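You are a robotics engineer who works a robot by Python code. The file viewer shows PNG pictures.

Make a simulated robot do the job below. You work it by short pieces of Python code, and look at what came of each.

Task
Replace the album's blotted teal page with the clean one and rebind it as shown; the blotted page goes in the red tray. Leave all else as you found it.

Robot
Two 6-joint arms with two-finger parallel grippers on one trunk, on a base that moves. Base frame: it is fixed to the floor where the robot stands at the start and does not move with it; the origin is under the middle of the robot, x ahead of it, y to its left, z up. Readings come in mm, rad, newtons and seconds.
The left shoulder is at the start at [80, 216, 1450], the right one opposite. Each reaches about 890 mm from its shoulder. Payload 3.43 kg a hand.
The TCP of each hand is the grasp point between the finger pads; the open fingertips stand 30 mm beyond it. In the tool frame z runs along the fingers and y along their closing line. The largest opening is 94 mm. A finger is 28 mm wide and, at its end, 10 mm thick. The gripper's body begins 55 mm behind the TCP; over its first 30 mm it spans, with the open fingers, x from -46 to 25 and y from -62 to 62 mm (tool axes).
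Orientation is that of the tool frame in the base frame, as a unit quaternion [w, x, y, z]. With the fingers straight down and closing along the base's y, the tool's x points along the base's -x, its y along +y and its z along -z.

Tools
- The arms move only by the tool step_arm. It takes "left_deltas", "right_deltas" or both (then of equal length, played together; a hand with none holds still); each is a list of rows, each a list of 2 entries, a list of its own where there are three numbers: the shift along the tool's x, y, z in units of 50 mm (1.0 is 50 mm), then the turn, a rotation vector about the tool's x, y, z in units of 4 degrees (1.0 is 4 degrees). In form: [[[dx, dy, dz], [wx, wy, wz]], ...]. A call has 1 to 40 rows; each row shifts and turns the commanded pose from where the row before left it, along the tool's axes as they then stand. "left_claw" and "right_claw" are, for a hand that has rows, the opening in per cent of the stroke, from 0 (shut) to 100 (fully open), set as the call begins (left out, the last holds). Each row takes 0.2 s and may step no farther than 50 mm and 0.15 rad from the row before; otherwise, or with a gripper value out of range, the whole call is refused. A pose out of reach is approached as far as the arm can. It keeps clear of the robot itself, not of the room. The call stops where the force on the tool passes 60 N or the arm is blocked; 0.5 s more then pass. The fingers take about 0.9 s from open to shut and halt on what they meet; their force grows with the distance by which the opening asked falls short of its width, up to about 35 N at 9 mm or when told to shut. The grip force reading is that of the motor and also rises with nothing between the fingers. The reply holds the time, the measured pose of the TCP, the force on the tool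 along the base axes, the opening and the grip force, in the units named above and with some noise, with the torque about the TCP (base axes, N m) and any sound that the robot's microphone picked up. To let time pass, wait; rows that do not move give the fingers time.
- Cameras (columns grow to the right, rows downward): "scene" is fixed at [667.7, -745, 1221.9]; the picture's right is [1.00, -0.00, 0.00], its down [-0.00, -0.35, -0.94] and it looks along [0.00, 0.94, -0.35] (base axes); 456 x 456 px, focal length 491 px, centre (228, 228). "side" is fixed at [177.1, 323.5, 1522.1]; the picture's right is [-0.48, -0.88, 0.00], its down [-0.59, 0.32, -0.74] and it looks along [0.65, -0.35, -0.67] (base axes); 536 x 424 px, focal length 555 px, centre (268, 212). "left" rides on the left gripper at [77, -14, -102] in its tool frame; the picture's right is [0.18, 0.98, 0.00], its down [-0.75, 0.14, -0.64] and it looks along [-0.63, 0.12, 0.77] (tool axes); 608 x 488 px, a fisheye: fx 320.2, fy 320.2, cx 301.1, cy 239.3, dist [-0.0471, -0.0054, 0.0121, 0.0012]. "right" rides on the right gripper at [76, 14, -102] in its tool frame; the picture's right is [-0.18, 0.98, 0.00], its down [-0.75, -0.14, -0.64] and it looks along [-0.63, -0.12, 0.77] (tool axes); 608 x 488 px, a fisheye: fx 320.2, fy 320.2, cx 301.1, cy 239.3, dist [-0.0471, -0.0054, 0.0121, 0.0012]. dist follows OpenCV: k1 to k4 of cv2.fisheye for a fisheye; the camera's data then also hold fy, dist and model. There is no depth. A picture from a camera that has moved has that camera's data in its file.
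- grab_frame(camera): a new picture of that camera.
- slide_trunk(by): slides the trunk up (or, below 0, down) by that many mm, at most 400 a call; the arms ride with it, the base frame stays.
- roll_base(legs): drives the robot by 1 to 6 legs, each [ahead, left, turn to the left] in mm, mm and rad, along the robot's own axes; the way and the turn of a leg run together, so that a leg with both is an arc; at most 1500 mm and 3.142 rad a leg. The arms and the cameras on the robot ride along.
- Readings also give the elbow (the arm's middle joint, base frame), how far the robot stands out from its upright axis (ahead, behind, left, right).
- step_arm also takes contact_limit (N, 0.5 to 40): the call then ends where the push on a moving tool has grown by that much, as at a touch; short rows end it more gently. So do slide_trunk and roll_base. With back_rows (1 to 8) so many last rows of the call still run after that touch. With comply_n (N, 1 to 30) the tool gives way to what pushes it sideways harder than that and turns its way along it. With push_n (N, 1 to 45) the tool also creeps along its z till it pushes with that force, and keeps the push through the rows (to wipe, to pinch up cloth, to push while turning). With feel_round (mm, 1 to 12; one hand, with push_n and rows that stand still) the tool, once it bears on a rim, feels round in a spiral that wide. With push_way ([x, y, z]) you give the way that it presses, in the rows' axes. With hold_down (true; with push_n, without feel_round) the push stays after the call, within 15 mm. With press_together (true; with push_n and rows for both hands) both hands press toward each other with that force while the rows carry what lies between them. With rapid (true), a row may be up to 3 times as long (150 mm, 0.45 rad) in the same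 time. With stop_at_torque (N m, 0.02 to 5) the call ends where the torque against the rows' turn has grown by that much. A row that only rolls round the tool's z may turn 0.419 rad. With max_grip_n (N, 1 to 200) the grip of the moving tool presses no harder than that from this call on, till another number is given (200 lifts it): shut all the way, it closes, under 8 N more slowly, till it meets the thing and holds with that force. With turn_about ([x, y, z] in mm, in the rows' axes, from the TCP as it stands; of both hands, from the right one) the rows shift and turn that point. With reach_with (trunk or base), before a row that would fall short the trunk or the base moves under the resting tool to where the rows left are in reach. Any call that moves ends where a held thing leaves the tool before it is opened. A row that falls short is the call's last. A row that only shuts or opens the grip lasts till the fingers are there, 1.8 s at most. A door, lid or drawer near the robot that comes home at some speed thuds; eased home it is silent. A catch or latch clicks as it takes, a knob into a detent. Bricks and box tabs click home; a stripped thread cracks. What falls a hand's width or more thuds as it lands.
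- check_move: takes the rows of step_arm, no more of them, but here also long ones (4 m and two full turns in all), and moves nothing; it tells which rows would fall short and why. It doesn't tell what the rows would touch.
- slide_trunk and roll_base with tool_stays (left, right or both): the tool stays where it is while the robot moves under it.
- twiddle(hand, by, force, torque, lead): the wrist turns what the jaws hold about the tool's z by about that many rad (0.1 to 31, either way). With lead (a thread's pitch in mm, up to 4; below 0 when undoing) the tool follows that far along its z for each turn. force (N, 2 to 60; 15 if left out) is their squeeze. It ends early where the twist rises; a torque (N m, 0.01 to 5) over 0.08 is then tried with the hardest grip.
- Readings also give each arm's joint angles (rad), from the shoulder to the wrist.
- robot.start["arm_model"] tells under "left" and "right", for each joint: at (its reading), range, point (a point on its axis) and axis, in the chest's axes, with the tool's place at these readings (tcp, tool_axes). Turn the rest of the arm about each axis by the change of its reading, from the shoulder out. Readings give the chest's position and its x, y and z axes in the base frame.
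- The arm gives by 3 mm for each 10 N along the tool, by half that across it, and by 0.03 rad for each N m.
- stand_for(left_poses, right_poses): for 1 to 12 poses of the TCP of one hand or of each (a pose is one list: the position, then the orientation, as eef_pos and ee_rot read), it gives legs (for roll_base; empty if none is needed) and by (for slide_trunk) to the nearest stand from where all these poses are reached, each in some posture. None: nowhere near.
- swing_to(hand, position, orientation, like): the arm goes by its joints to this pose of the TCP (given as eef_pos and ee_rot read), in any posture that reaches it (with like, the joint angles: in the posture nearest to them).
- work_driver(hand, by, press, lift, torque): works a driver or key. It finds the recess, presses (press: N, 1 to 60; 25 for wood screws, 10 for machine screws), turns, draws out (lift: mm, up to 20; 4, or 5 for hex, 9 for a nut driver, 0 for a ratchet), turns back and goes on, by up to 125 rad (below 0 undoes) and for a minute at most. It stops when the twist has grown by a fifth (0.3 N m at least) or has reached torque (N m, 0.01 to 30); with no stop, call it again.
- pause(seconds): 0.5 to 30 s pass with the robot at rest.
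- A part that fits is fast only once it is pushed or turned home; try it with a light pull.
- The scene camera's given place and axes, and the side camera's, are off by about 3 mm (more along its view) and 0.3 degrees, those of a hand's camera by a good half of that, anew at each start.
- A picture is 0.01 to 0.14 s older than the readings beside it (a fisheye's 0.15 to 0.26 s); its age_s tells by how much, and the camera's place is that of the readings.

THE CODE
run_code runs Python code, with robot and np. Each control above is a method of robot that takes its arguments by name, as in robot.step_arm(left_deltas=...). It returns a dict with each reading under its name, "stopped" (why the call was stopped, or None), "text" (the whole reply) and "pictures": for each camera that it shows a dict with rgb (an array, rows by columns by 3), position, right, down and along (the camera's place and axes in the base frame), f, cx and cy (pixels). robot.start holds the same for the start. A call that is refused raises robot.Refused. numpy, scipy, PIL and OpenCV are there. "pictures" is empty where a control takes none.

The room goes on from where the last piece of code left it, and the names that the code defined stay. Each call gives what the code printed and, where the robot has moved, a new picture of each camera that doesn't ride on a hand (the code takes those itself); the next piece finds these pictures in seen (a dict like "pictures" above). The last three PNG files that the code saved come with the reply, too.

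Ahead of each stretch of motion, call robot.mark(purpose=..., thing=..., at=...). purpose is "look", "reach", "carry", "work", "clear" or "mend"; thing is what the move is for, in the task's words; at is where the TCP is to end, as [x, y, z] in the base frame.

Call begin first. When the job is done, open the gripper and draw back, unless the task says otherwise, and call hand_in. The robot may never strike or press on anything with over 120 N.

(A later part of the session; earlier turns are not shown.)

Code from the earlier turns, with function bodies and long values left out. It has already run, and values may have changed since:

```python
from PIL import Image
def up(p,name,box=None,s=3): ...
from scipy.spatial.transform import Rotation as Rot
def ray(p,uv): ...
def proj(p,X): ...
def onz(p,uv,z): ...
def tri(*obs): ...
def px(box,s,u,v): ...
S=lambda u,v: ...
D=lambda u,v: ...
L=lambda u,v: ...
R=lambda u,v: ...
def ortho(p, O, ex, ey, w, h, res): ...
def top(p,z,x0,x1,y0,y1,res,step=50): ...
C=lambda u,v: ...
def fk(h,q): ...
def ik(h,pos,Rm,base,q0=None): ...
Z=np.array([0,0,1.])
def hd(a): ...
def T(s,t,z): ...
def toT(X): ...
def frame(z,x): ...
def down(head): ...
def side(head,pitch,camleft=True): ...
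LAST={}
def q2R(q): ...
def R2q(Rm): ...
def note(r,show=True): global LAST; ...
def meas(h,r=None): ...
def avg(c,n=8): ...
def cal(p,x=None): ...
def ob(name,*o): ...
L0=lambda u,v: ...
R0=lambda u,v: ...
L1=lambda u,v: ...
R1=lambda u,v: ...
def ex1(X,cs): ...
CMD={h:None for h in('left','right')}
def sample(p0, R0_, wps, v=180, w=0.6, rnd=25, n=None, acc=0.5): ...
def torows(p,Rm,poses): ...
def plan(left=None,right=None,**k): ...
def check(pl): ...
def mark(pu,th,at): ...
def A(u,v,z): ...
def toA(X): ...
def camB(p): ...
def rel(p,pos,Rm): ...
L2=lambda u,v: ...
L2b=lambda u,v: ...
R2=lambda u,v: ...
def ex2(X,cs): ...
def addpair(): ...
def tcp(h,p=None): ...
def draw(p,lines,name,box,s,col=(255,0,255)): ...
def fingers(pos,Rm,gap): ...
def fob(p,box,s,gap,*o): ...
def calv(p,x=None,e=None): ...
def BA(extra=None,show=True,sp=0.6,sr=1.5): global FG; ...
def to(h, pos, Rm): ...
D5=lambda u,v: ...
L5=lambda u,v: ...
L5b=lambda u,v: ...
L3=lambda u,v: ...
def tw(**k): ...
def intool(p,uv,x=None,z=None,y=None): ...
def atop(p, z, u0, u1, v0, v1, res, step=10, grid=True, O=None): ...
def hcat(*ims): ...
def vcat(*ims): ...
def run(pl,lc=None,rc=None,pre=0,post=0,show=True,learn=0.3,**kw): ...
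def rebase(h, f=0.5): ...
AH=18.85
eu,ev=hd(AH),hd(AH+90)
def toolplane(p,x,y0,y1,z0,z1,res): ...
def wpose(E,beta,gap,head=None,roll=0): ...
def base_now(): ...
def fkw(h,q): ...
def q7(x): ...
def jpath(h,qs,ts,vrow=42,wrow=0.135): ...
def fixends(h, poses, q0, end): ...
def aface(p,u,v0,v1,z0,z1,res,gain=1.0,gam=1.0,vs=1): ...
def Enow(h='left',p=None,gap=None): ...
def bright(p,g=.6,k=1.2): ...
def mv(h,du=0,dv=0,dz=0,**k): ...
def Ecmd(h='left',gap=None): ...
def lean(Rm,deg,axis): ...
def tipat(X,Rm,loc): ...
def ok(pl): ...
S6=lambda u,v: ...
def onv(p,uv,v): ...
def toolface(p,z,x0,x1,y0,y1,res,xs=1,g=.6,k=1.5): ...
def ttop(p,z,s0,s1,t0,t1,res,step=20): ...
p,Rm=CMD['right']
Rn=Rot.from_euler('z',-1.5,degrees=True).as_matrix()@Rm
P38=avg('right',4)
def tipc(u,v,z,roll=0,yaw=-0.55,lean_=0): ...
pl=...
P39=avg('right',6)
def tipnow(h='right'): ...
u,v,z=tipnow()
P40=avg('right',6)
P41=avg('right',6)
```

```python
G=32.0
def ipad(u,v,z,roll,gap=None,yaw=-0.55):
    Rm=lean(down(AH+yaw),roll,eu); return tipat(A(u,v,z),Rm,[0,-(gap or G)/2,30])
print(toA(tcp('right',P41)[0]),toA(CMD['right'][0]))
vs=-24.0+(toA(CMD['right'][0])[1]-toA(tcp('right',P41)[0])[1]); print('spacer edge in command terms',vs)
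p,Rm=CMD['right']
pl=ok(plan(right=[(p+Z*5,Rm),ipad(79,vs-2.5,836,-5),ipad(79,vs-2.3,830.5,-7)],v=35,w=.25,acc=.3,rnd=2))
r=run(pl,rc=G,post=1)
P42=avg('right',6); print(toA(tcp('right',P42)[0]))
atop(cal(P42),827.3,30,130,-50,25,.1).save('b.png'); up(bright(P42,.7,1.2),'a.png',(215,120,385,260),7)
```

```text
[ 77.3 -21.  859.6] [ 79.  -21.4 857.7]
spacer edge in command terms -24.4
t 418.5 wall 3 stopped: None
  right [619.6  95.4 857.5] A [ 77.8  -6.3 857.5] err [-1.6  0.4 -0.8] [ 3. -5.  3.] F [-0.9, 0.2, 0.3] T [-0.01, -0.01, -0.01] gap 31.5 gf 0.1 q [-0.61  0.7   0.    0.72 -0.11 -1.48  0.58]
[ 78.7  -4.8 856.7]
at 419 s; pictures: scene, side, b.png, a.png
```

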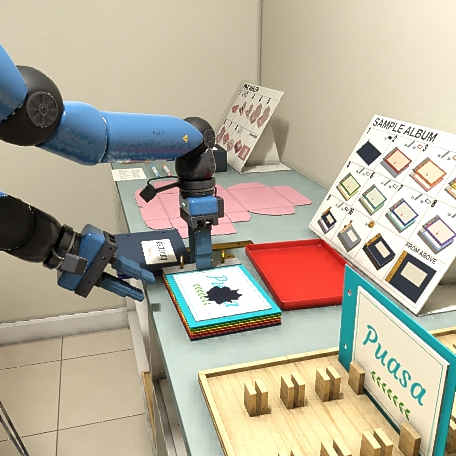

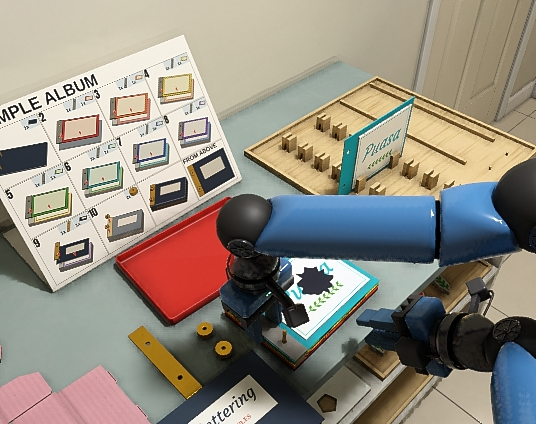

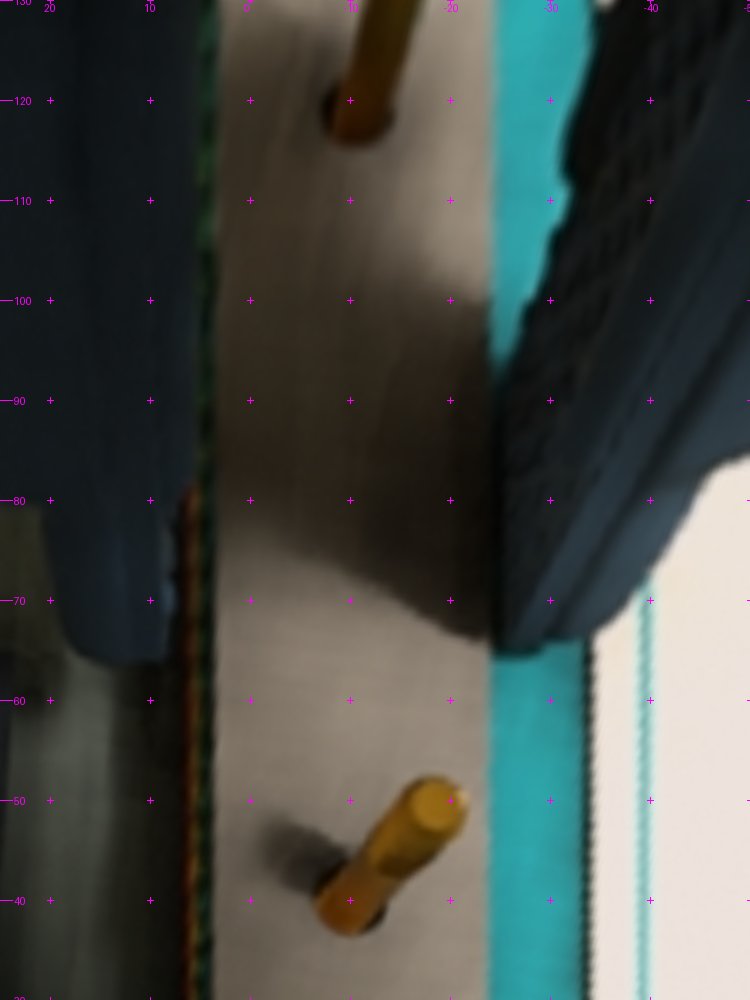

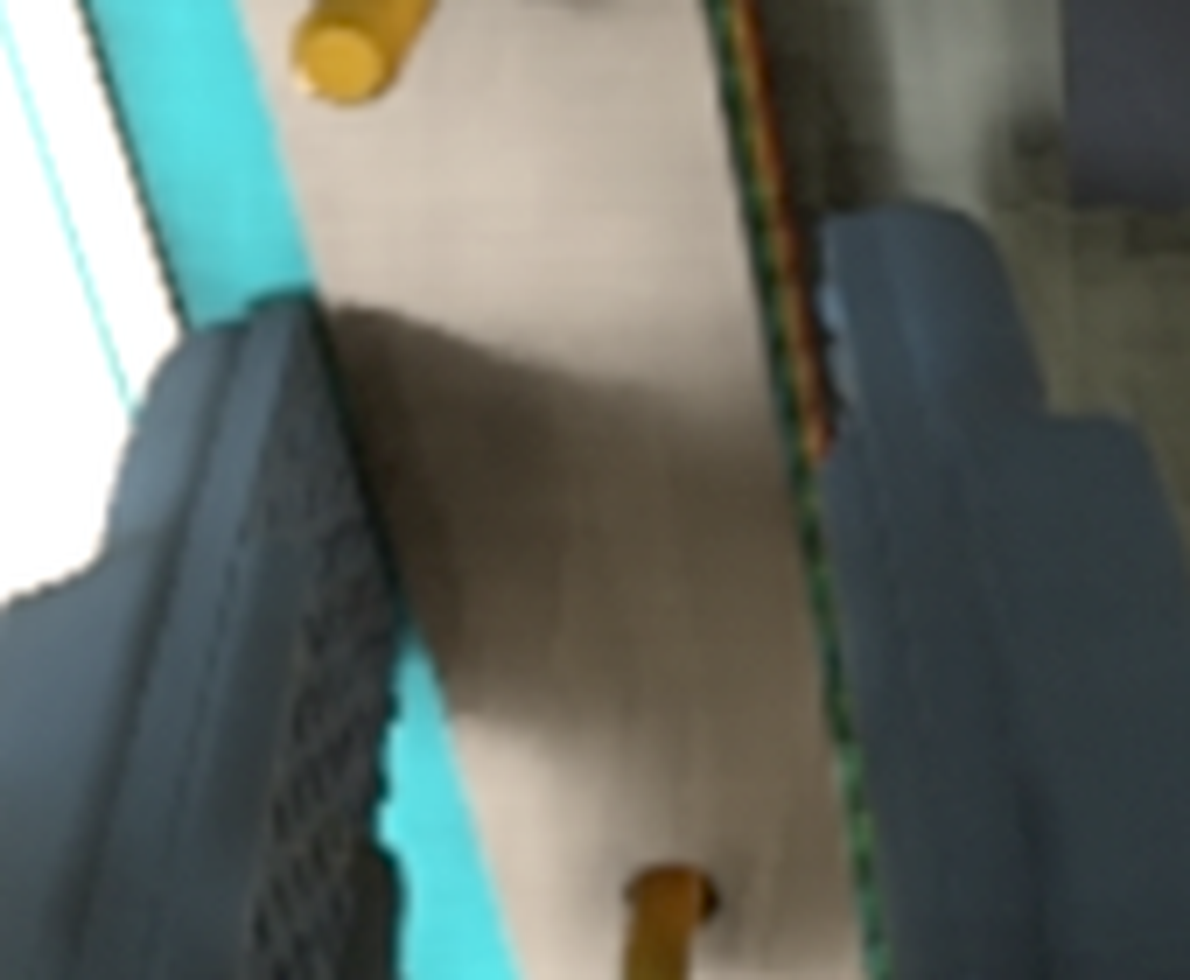

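```python
r=run(plan(right=[mv('right',0,-2.4,0),mv('right',0,-2.4,-4.5)],v=6,acc=.2,rnd=.5),contact_limit=1.5)
P43=avg('right',6); print(toA(tcp('right',P43)[0]))
atop(cal(P43),827.3,30,130,-50,25,.1).save('b.png'); up(bright(P43,.7,1.2),'a.png',(215,120,385,260),7)
```

```text
t 420.3 wall 4 stopped: stopped in row 6 (right hand): the force on the tool changed by as much as was asked; the commanded pose now lies on the row's line, as far along as the tool got
  right [622.4  93.7 854.2] A [ 79.9  -8.8 854.2] err [ 0.5  1.  -0. ] [ 3. -7.  3.] F [1.1, 0.3, 0.4] T [-0.04, -0.01, 0.01] gap 31.5 gf 0.1 q [-0.61  0.69  0.    0.72 -0.11 -1.47  0.57]
[ 78.4  -8.1 855.1]
at 420 s; pictures: scene, side, b.png, a.png
```

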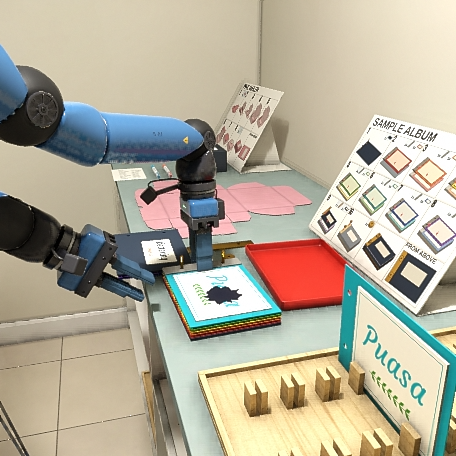

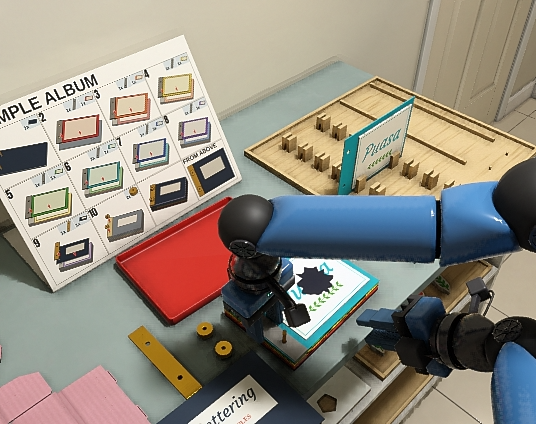

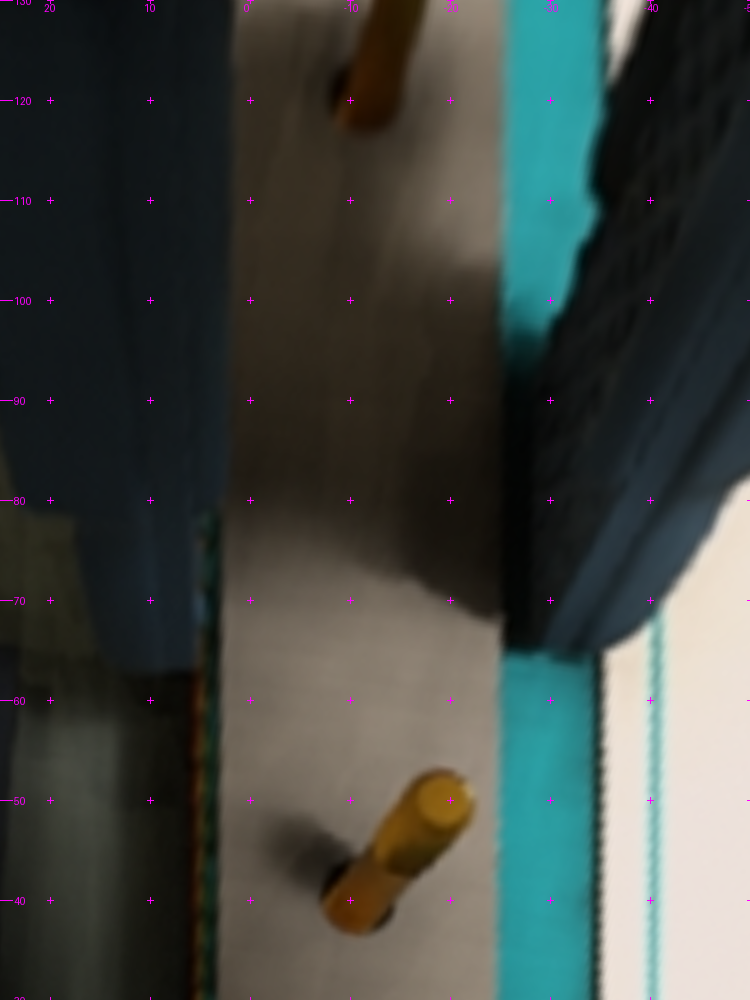

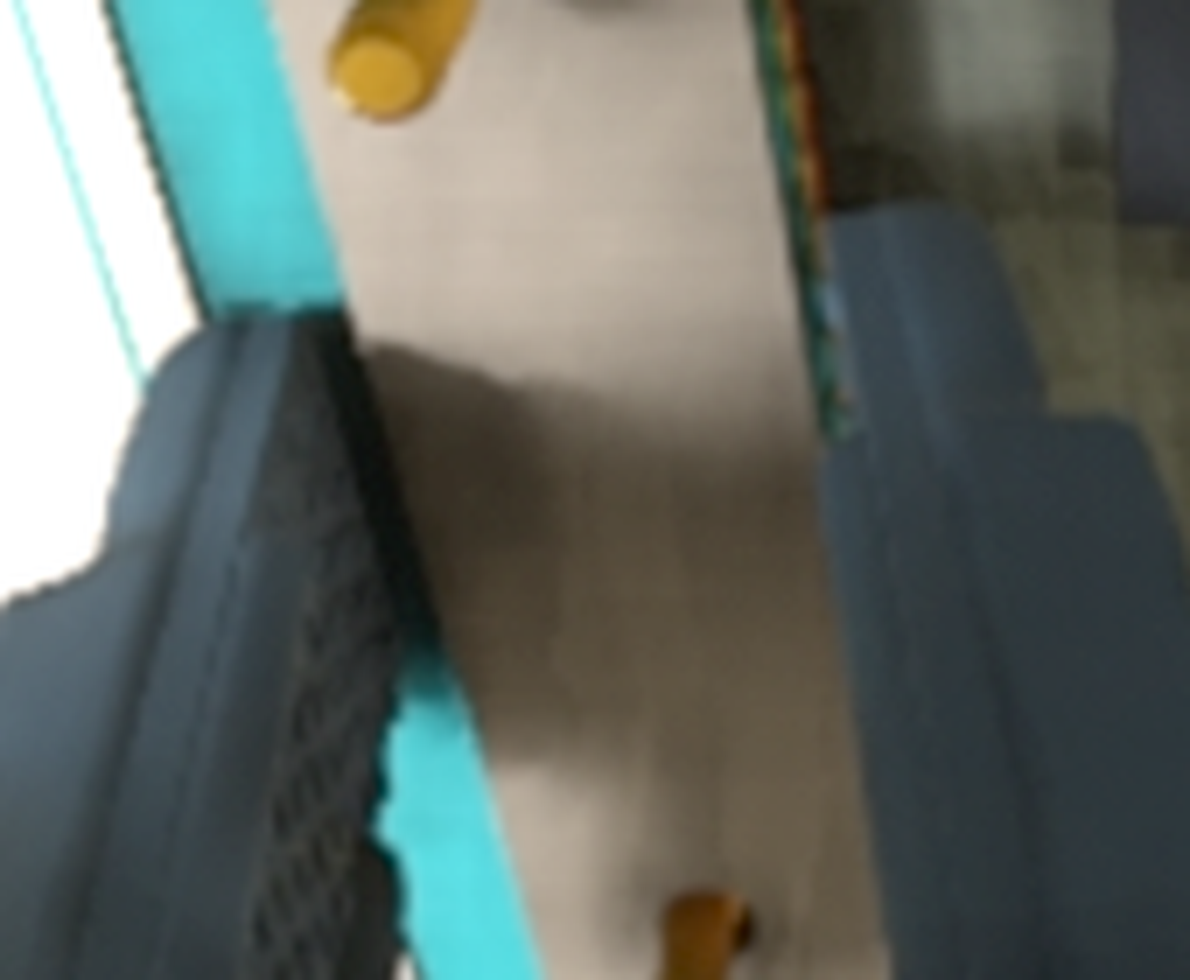

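```python
import inspect
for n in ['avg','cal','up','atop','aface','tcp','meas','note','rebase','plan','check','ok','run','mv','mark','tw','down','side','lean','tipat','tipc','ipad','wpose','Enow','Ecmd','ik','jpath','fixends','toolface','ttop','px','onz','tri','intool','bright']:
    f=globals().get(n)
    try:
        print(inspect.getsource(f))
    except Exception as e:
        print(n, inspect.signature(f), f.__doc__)
print(CMD)
print({k:v for k,v in LAST.items() if k not in('pictures','text')} if isinstance(LAST,dict) else LAST)
```

```text
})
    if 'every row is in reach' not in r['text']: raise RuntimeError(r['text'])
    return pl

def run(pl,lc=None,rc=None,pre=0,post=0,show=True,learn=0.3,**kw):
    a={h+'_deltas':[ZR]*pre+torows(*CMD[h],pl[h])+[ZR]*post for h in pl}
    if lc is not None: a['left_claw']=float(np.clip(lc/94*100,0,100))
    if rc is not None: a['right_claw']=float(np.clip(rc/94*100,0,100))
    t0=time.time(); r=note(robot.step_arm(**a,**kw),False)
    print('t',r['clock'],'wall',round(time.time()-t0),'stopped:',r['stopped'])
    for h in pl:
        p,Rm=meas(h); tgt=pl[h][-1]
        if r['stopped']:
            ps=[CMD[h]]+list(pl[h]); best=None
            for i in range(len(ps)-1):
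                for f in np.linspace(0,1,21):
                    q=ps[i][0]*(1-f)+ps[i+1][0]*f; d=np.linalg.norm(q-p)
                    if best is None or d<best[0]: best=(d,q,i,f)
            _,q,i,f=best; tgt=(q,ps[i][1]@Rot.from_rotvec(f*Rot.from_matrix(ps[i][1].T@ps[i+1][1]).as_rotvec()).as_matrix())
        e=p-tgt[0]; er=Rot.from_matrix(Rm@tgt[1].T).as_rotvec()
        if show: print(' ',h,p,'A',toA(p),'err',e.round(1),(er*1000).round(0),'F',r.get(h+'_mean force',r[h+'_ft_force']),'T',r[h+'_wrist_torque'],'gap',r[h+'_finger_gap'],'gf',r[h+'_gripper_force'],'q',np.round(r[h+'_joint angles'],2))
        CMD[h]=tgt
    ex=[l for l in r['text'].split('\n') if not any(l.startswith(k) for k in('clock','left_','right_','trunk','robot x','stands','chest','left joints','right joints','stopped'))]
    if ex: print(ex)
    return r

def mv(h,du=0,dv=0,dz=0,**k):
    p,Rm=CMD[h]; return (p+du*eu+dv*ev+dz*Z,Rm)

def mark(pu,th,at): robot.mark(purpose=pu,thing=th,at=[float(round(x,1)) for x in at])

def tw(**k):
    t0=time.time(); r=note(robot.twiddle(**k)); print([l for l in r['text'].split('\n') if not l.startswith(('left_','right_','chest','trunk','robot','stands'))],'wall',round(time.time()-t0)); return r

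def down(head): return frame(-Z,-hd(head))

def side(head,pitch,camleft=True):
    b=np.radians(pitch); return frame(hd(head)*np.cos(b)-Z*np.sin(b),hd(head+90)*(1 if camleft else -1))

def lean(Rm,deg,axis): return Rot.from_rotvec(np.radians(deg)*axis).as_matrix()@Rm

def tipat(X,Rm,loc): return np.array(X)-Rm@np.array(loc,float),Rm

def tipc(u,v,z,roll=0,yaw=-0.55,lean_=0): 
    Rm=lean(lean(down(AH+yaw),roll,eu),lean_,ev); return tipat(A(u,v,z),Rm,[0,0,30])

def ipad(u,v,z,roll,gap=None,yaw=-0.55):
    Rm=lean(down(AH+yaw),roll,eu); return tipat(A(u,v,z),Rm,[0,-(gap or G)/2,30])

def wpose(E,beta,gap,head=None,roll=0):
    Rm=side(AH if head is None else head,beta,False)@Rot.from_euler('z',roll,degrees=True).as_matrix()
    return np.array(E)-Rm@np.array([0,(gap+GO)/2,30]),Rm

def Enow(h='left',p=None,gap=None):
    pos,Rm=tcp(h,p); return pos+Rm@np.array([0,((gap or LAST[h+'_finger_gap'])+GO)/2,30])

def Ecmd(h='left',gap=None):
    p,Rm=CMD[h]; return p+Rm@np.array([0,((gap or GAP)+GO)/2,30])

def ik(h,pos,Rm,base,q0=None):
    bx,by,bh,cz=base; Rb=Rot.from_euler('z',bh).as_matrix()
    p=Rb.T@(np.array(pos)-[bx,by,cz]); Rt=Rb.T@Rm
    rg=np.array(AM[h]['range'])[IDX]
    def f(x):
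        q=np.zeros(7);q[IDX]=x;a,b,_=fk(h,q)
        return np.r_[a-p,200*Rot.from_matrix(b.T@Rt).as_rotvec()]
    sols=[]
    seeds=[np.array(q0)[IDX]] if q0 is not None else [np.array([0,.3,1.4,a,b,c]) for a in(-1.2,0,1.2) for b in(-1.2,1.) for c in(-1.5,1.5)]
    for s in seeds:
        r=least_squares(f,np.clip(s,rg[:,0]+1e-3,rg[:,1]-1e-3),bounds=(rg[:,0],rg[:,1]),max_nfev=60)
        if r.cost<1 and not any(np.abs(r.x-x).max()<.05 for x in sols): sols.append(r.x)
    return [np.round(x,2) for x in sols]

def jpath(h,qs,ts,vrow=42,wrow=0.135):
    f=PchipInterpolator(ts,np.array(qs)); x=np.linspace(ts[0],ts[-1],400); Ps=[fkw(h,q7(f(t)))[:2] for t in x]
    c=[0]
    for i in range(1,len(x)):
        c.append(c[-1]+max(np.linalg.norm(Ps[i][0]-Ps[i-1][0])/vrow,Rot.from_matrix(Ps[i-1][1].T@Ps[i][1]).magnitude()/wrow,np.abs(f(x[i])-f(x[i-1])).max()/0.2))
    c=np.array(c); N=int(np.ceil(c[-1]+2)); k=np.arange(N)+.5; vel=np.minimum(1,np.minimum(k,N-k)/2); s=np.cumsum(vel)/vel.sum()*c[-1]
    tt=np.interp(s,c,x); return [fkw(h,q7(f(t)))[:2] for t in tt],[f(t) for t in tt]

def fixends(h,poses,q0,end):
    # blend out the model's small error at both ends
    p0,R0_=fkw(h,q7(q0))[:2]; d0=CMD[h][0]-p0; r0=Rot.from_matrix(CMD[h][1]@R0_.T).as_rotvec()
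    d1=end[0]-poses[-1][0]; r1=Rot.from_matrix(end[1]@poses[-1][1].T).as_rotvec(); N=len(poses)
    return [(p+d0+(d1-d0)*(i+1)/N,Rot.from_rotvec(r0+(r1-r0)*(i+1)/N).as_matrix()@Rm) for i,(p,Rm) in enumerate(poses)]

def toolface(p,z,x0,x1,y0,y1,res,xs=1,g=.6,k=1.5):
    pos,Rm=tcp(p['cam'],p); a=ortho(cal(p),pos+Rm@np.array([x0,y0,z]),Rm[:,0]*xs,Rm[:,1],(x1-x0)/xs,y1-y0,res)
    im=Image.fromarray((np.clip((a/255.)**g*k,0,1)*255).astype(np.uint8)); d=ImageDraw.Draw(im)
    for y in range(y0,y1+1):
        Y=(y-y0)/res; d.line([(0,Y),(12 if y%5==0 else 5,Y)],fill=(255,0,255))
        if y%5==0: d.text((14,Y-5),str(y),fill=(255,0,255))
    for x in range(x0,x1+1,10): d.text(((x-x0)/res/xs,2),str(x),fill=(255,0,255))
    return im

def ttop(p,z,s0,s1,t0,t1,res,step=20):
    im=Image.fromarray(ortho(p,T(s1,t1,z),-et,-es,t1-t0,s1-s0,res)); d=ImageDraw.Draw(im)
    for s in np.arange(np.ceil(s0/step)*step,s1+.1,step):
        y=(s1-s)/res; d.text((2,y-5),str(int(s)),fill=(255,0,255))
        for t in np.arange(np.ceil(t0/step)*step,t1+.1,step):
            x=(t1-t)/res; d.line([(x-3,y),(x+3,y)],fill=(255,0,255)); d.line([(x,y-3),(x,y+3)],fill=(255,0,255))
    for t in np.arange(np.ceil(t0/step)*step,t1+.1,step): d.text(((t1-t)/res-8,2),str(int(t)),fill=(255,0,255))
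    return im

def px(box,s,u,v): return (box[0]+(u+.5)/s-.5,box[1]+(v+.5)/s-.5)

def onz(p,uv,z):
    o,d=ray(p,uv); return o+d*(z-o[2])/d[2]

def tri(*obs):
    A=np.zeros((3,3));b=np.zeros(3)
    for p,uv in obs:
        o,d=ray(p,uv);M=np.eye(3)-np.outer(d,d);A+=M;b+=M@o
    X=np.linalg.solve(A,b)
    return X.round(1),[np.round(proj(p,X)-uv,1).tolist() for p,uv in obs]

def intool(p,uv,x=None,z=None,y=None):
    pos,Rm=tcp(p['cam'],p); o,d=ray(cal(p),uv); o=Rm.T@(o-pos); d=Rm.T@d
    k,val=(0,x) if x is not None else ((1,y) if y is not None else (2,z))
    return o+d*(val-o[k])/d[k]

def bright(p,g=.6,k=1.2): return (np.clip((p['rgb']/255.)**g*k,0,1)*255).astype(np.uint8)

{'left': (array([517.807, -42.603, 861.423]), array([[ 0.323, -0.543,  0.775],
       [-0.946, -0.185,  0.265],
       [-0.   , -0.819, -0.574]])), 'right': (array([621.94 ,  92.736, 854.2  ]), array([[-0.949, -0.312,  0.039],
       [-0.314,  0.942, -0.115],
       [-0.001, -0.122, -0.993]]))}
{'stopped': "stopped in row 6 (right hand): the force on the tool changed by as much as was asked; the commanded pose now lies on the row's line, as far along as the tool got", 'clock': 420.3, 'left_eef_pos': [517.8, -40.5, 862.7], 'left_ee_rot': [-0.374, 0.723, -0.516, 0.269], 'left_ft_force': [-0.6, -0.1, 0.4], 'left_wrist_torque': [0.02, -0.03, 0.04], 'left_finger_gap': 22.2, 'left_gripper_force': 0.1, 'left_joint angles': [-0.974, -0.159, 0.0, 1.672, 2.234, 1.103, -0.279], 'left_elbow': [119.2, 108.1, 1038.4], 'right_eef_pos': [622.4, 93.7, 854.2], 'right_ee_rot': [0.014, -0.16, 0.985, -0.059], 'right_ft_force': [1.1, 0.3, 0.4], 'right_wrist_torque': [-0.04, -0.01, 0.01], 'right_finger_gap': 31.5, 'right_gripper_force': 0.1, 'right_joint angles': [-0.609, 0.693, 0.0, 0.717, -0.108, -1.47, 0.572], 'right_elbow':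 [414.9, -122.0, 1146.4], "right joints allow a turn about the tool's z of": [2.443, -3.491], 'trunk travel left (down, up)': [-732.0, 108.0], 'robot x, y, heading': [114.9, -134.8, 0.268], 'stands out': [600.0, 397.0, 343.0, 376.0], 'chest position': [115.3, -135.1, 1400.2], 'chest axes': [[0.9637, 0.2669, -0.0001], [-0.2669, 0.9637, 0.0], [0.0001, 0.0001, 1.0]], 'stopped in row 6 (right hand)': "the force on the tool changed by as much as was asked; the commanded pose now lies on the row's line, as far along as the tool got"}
at 420 s; pictures: none, as the robot has not moved
```

```python
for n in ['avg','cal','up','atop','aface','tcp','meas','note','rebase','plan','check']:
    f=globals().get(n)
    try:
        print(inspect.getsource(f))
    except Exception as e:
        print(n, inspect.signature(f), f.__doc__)
pr=avg('right',4); pl_=avg('left',4); ps=avg('side',3); pc=avg('scene',3)
Image.fromarray(bright(pr)).resize((1216,976),Image.LANCZOS).save('r.png')
Image.fromarray(bright(pl_)).resize((1216,976),Image.LANCZOS).save('l.png')
hcat([Image.fromarray(ps['rgb'].astype(np.uint8)).resize((1072,848),Image.LANCZOS),Image.fromarray(pc['rgb'].astype(np.uint8)).resize((848,848),Image.LANCZOS)]).save('s.png')
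```

```text
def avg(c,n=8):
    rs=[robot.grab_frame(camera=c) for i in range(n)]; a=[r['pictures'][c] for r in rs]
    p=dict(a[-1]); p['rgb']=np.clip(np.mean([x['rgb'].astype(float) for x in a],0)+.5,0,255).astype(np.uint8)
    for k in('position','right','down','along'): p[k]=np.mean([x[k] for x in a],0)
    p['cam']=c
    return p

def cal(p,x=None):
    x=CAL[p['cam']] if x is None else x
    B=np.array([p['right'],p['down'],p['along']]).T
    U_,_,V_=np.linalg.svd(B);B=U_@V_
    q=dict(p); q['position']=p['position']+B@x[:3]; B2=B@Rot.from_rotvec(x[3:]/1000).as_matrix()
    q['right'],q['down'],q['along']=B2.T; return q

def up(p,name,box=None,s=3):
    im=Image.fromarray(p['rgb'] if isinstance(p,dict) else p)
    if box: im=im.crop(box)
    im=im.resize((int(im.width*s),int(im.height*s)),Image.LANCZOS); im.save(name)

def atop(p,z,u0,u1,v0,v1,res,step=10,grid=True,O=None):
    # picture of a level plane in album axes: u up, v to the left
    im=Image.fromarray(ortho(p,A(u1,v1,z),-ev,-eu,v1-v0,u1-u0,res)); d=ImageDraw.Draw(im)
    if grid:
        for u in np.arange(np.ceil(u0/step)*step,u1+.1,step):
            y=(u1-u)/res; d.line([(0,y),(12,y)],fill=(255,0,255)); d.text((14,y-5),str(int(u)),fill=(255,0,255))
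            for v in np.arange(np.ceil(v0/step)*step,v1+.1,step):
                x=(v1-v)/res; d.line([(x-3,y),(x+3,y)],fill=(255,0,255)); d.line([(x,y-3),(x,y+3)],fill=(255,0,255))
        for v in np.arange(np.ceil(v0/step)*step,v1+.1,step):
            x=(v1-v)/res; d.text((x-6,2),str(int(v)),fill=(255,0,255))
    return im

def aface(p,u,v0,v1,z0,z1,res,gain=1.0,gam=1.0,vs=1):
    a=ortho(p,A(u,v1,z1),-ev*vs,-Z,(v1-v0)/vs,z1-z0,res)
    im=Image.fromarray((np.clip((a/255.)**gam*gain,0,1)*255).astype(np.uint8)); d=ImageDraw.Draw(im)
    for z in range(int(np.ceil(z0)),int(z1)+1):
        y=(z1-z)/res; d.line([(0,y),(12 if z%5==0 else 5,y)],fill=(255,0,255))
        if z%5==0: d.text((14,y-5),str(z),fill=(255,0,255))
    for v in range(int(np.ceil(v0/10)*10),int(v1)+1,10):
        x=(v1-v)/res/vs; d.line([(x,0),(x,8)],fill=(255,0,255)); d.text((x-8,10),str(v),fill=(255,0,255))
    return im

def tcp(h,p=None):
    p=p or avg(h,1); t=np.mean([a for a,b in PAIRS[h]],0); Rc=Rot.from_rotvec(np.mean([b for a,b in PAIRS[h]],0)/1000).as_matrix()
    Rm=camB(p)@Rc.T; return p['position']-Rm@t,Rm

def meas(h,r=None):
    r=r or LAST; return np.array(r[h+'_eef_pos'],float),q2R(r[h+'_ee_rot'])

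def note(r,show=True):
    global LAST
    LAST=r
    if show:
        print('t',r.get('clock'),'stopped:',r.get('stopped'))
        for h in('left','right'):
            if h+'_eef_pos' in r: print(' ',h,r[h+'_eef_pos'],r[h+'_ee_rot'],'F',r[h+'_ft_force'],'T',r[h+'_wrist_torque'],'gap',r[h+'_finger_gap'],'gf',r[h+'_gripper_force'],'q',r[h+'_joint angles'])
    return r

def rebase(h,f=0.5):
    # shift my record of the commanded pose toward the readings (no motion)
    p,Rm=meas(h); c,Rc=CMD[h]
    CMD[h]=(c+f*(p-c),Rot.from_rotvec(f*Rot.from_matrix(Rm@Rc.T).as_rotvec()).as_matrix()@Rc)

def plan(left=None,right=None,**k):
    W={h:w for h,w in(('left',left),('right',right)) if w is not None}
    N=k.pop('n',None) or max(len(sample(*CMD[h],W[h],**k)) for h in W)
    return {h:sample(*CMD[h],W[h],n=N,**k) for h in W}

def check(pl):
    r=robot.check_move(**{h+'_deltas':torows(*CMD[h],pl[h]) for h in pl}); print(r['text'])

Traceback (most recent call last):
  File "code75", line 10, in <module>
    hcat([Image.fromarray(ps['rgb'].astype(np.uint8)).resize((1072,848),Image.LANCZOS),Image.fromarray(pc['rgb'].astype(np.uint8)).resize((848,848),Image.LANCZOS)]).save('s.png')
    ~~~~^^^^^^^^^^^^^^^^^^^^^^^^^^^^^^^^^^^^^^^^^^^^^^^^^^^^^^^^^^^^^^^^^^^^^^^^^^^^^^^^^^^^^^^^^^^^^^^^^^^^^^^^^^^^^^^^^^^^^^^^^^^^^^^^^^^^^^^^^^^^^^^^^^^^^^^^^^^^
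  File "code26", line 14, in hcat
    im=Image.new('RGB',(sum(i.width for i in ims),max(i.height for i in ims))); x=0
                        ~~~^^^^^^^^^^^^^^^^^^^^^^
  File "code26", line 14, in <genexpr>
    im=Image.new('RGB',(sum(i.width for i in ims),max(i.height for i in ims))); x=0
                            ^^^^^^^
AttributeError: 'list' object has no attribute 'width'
at 420 s; pictures: r.png, l.png
```

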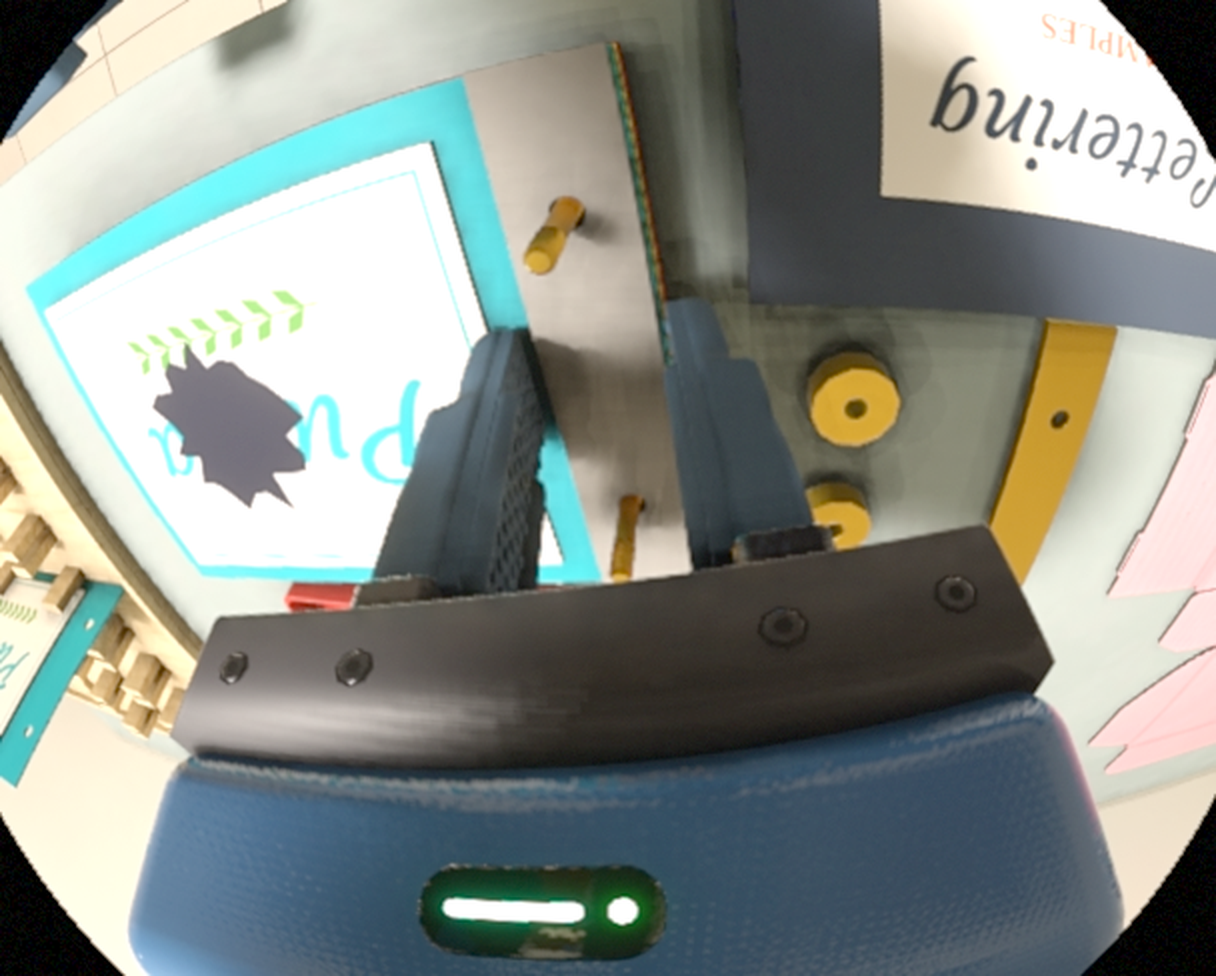

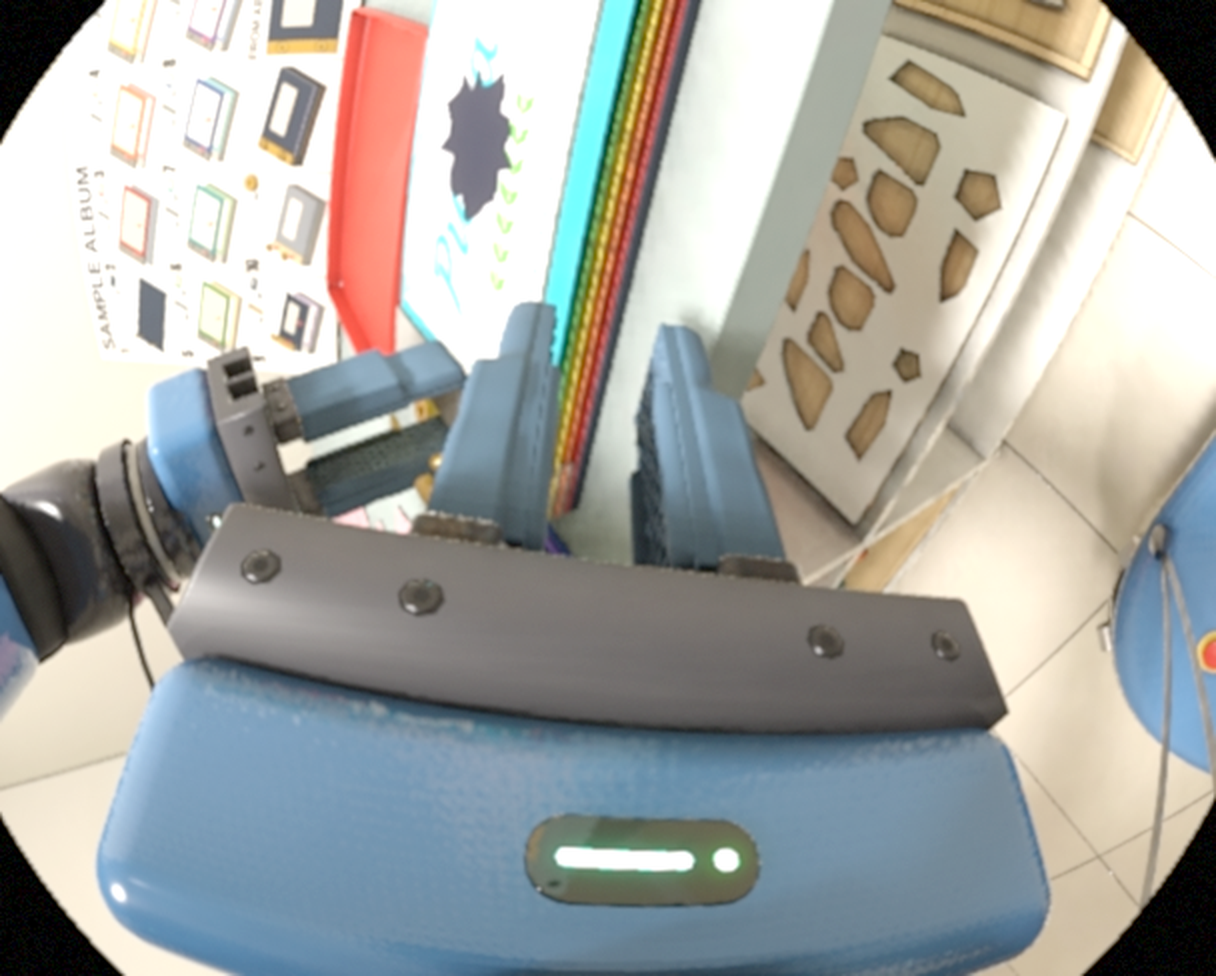

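```python
p,Rm=CMD['right']; E0=toA(p+Rm@np.array([0,-G/2,30])); print(E0,G)
u0,v0,z0=E0
mark('reach','spacer on the blotted teal page',ipad(u0,v0+4.3,z0+.4,-7)[0])
pl={'right':[ipad(u0,v0+.3,z0+.45,-7),ipad(u0,v0+1.3,z0+.45,-7),ipad(u0,v0+2.3,z0+.35,-7),ipad(u0,v0+3.3,z0+.2,-7),ipad(u0,v0+4.3,z0+.1,-7)]}
r=run(ok(pl),post=3)
pr2=avg('right',6)
a=atop(cal(pr),827.3,0,90,-55,15,0.1);b=atop(cal(pr2),827.3,0,90,-55,15,0.1)
hcat(a,b).save('a.png')
box=(220,130,380,230)
up(pr,'t1.png',box,5);up(pr2,'t2.png',box,5);hcat(Image.open('t1.png'),Image.open('t2.png')).save('b.png')
import os; os.remove('t1.png');os.remove('t2.png')
```

```text
[ 79.  -29.1 826.4] 32.0
t 422.0 wall 5 stopped: None
  right [620.1  96.5 854. ] A [ 78.6  -5.4 854. ] err [-0.5 -0.3 -0.3] [ 1. -7.  3.] F [0.81, -1.62, 0.14] T [-0.04, 0.0, -0.02] gap 32.2 gf 0.6 q [-0.61  0.7   0.    0.7  -0.11 -1.46  0.58]
at 422 s; pictures: scene, side, a.png, b.png
```

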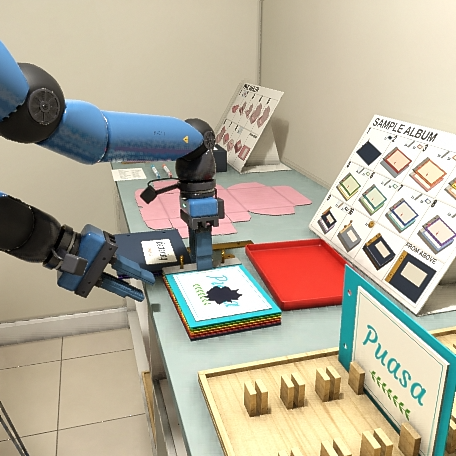

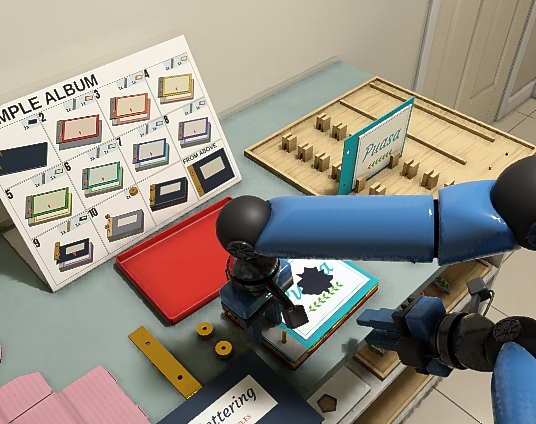

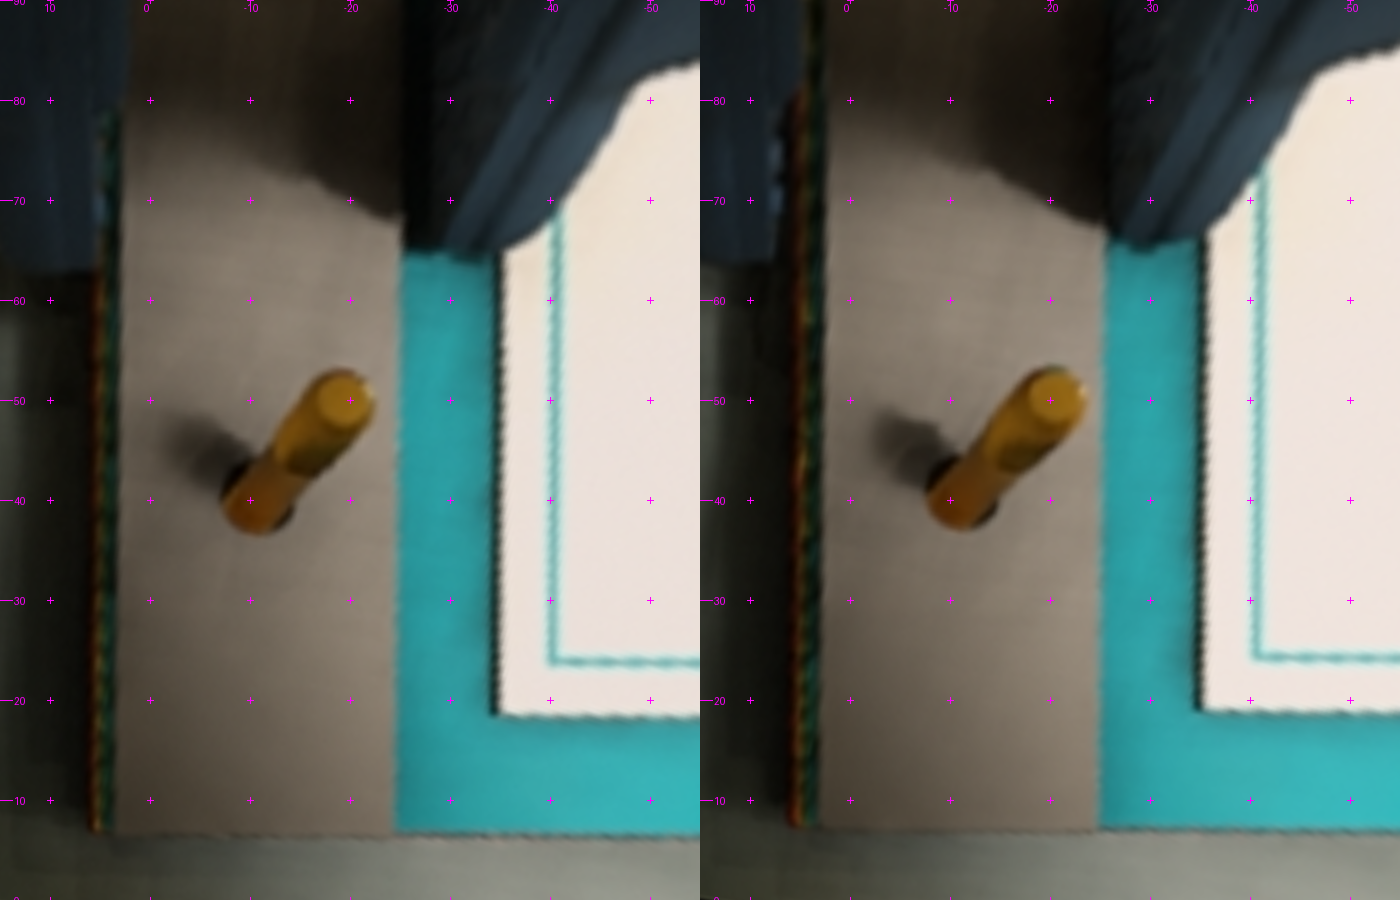

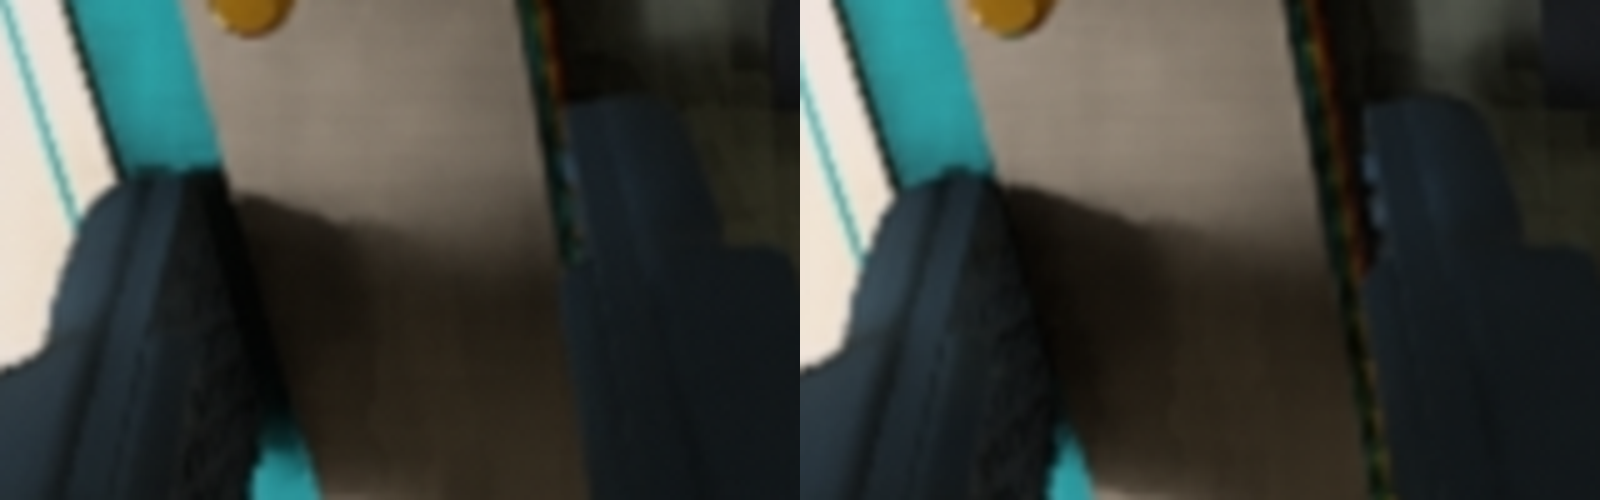

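```python
p,Rm=CMD['right']; E0=toA(p+Rm@np.array([0,-G/2,30])); print(E0,G)
u0,v0,z0=E0
pl={'right':[ipad(u0,v0+.1,z0-.45,-7),ipad(u0,v0+.2,z0-.9,-7),ipad(u0,v0+.2,z0-1.3,-7)]}
r=run(ok(pl),post=5)
pr3=avg('right',6)
a=atop(cal(pr2),827.3,0,90,-55,15,0.1);b=atop(cal(pr3),827.3,0,90,-55,15,0.1)
hcat(a,b).save('a.png')
box=(220,130,380,230)
def crop(p,box,s): 
    im=Image.fromarray(p if isinstance(p,np.ndarray) else p['rgb']).crop(box); return im.resize((int(im.width*s),int(im.height*s)),Image.LANCZOS)
hcat(crop(bright(pr2),box,5),crop(bright(pr3),box,5)).save('b.png')
print(tcp('right',pr2)[0],tcp('right',pr3)[0])
```

```text
[ 79.  -24.8 826.5] 32.0
t 423.7 wall 9 stopped: None
  right [617.9  96.3 855.6] A [ 76.5  -4.9 855.6] err [-2.6 -0.7  2.6] [ 3. -7.  3.] F [0.75, -1.64, 0.38] T [-0.08, -0.05, -0.02] gap 32.2 gf 0.6 q [-0.62  0.7   0.    0.7  -0.11 -1.46  0.58]
[620.809  96.279 855.176] [618.973  98.137 854.861]
at 424 s; pictures: scene, side, a.png, b.png
```

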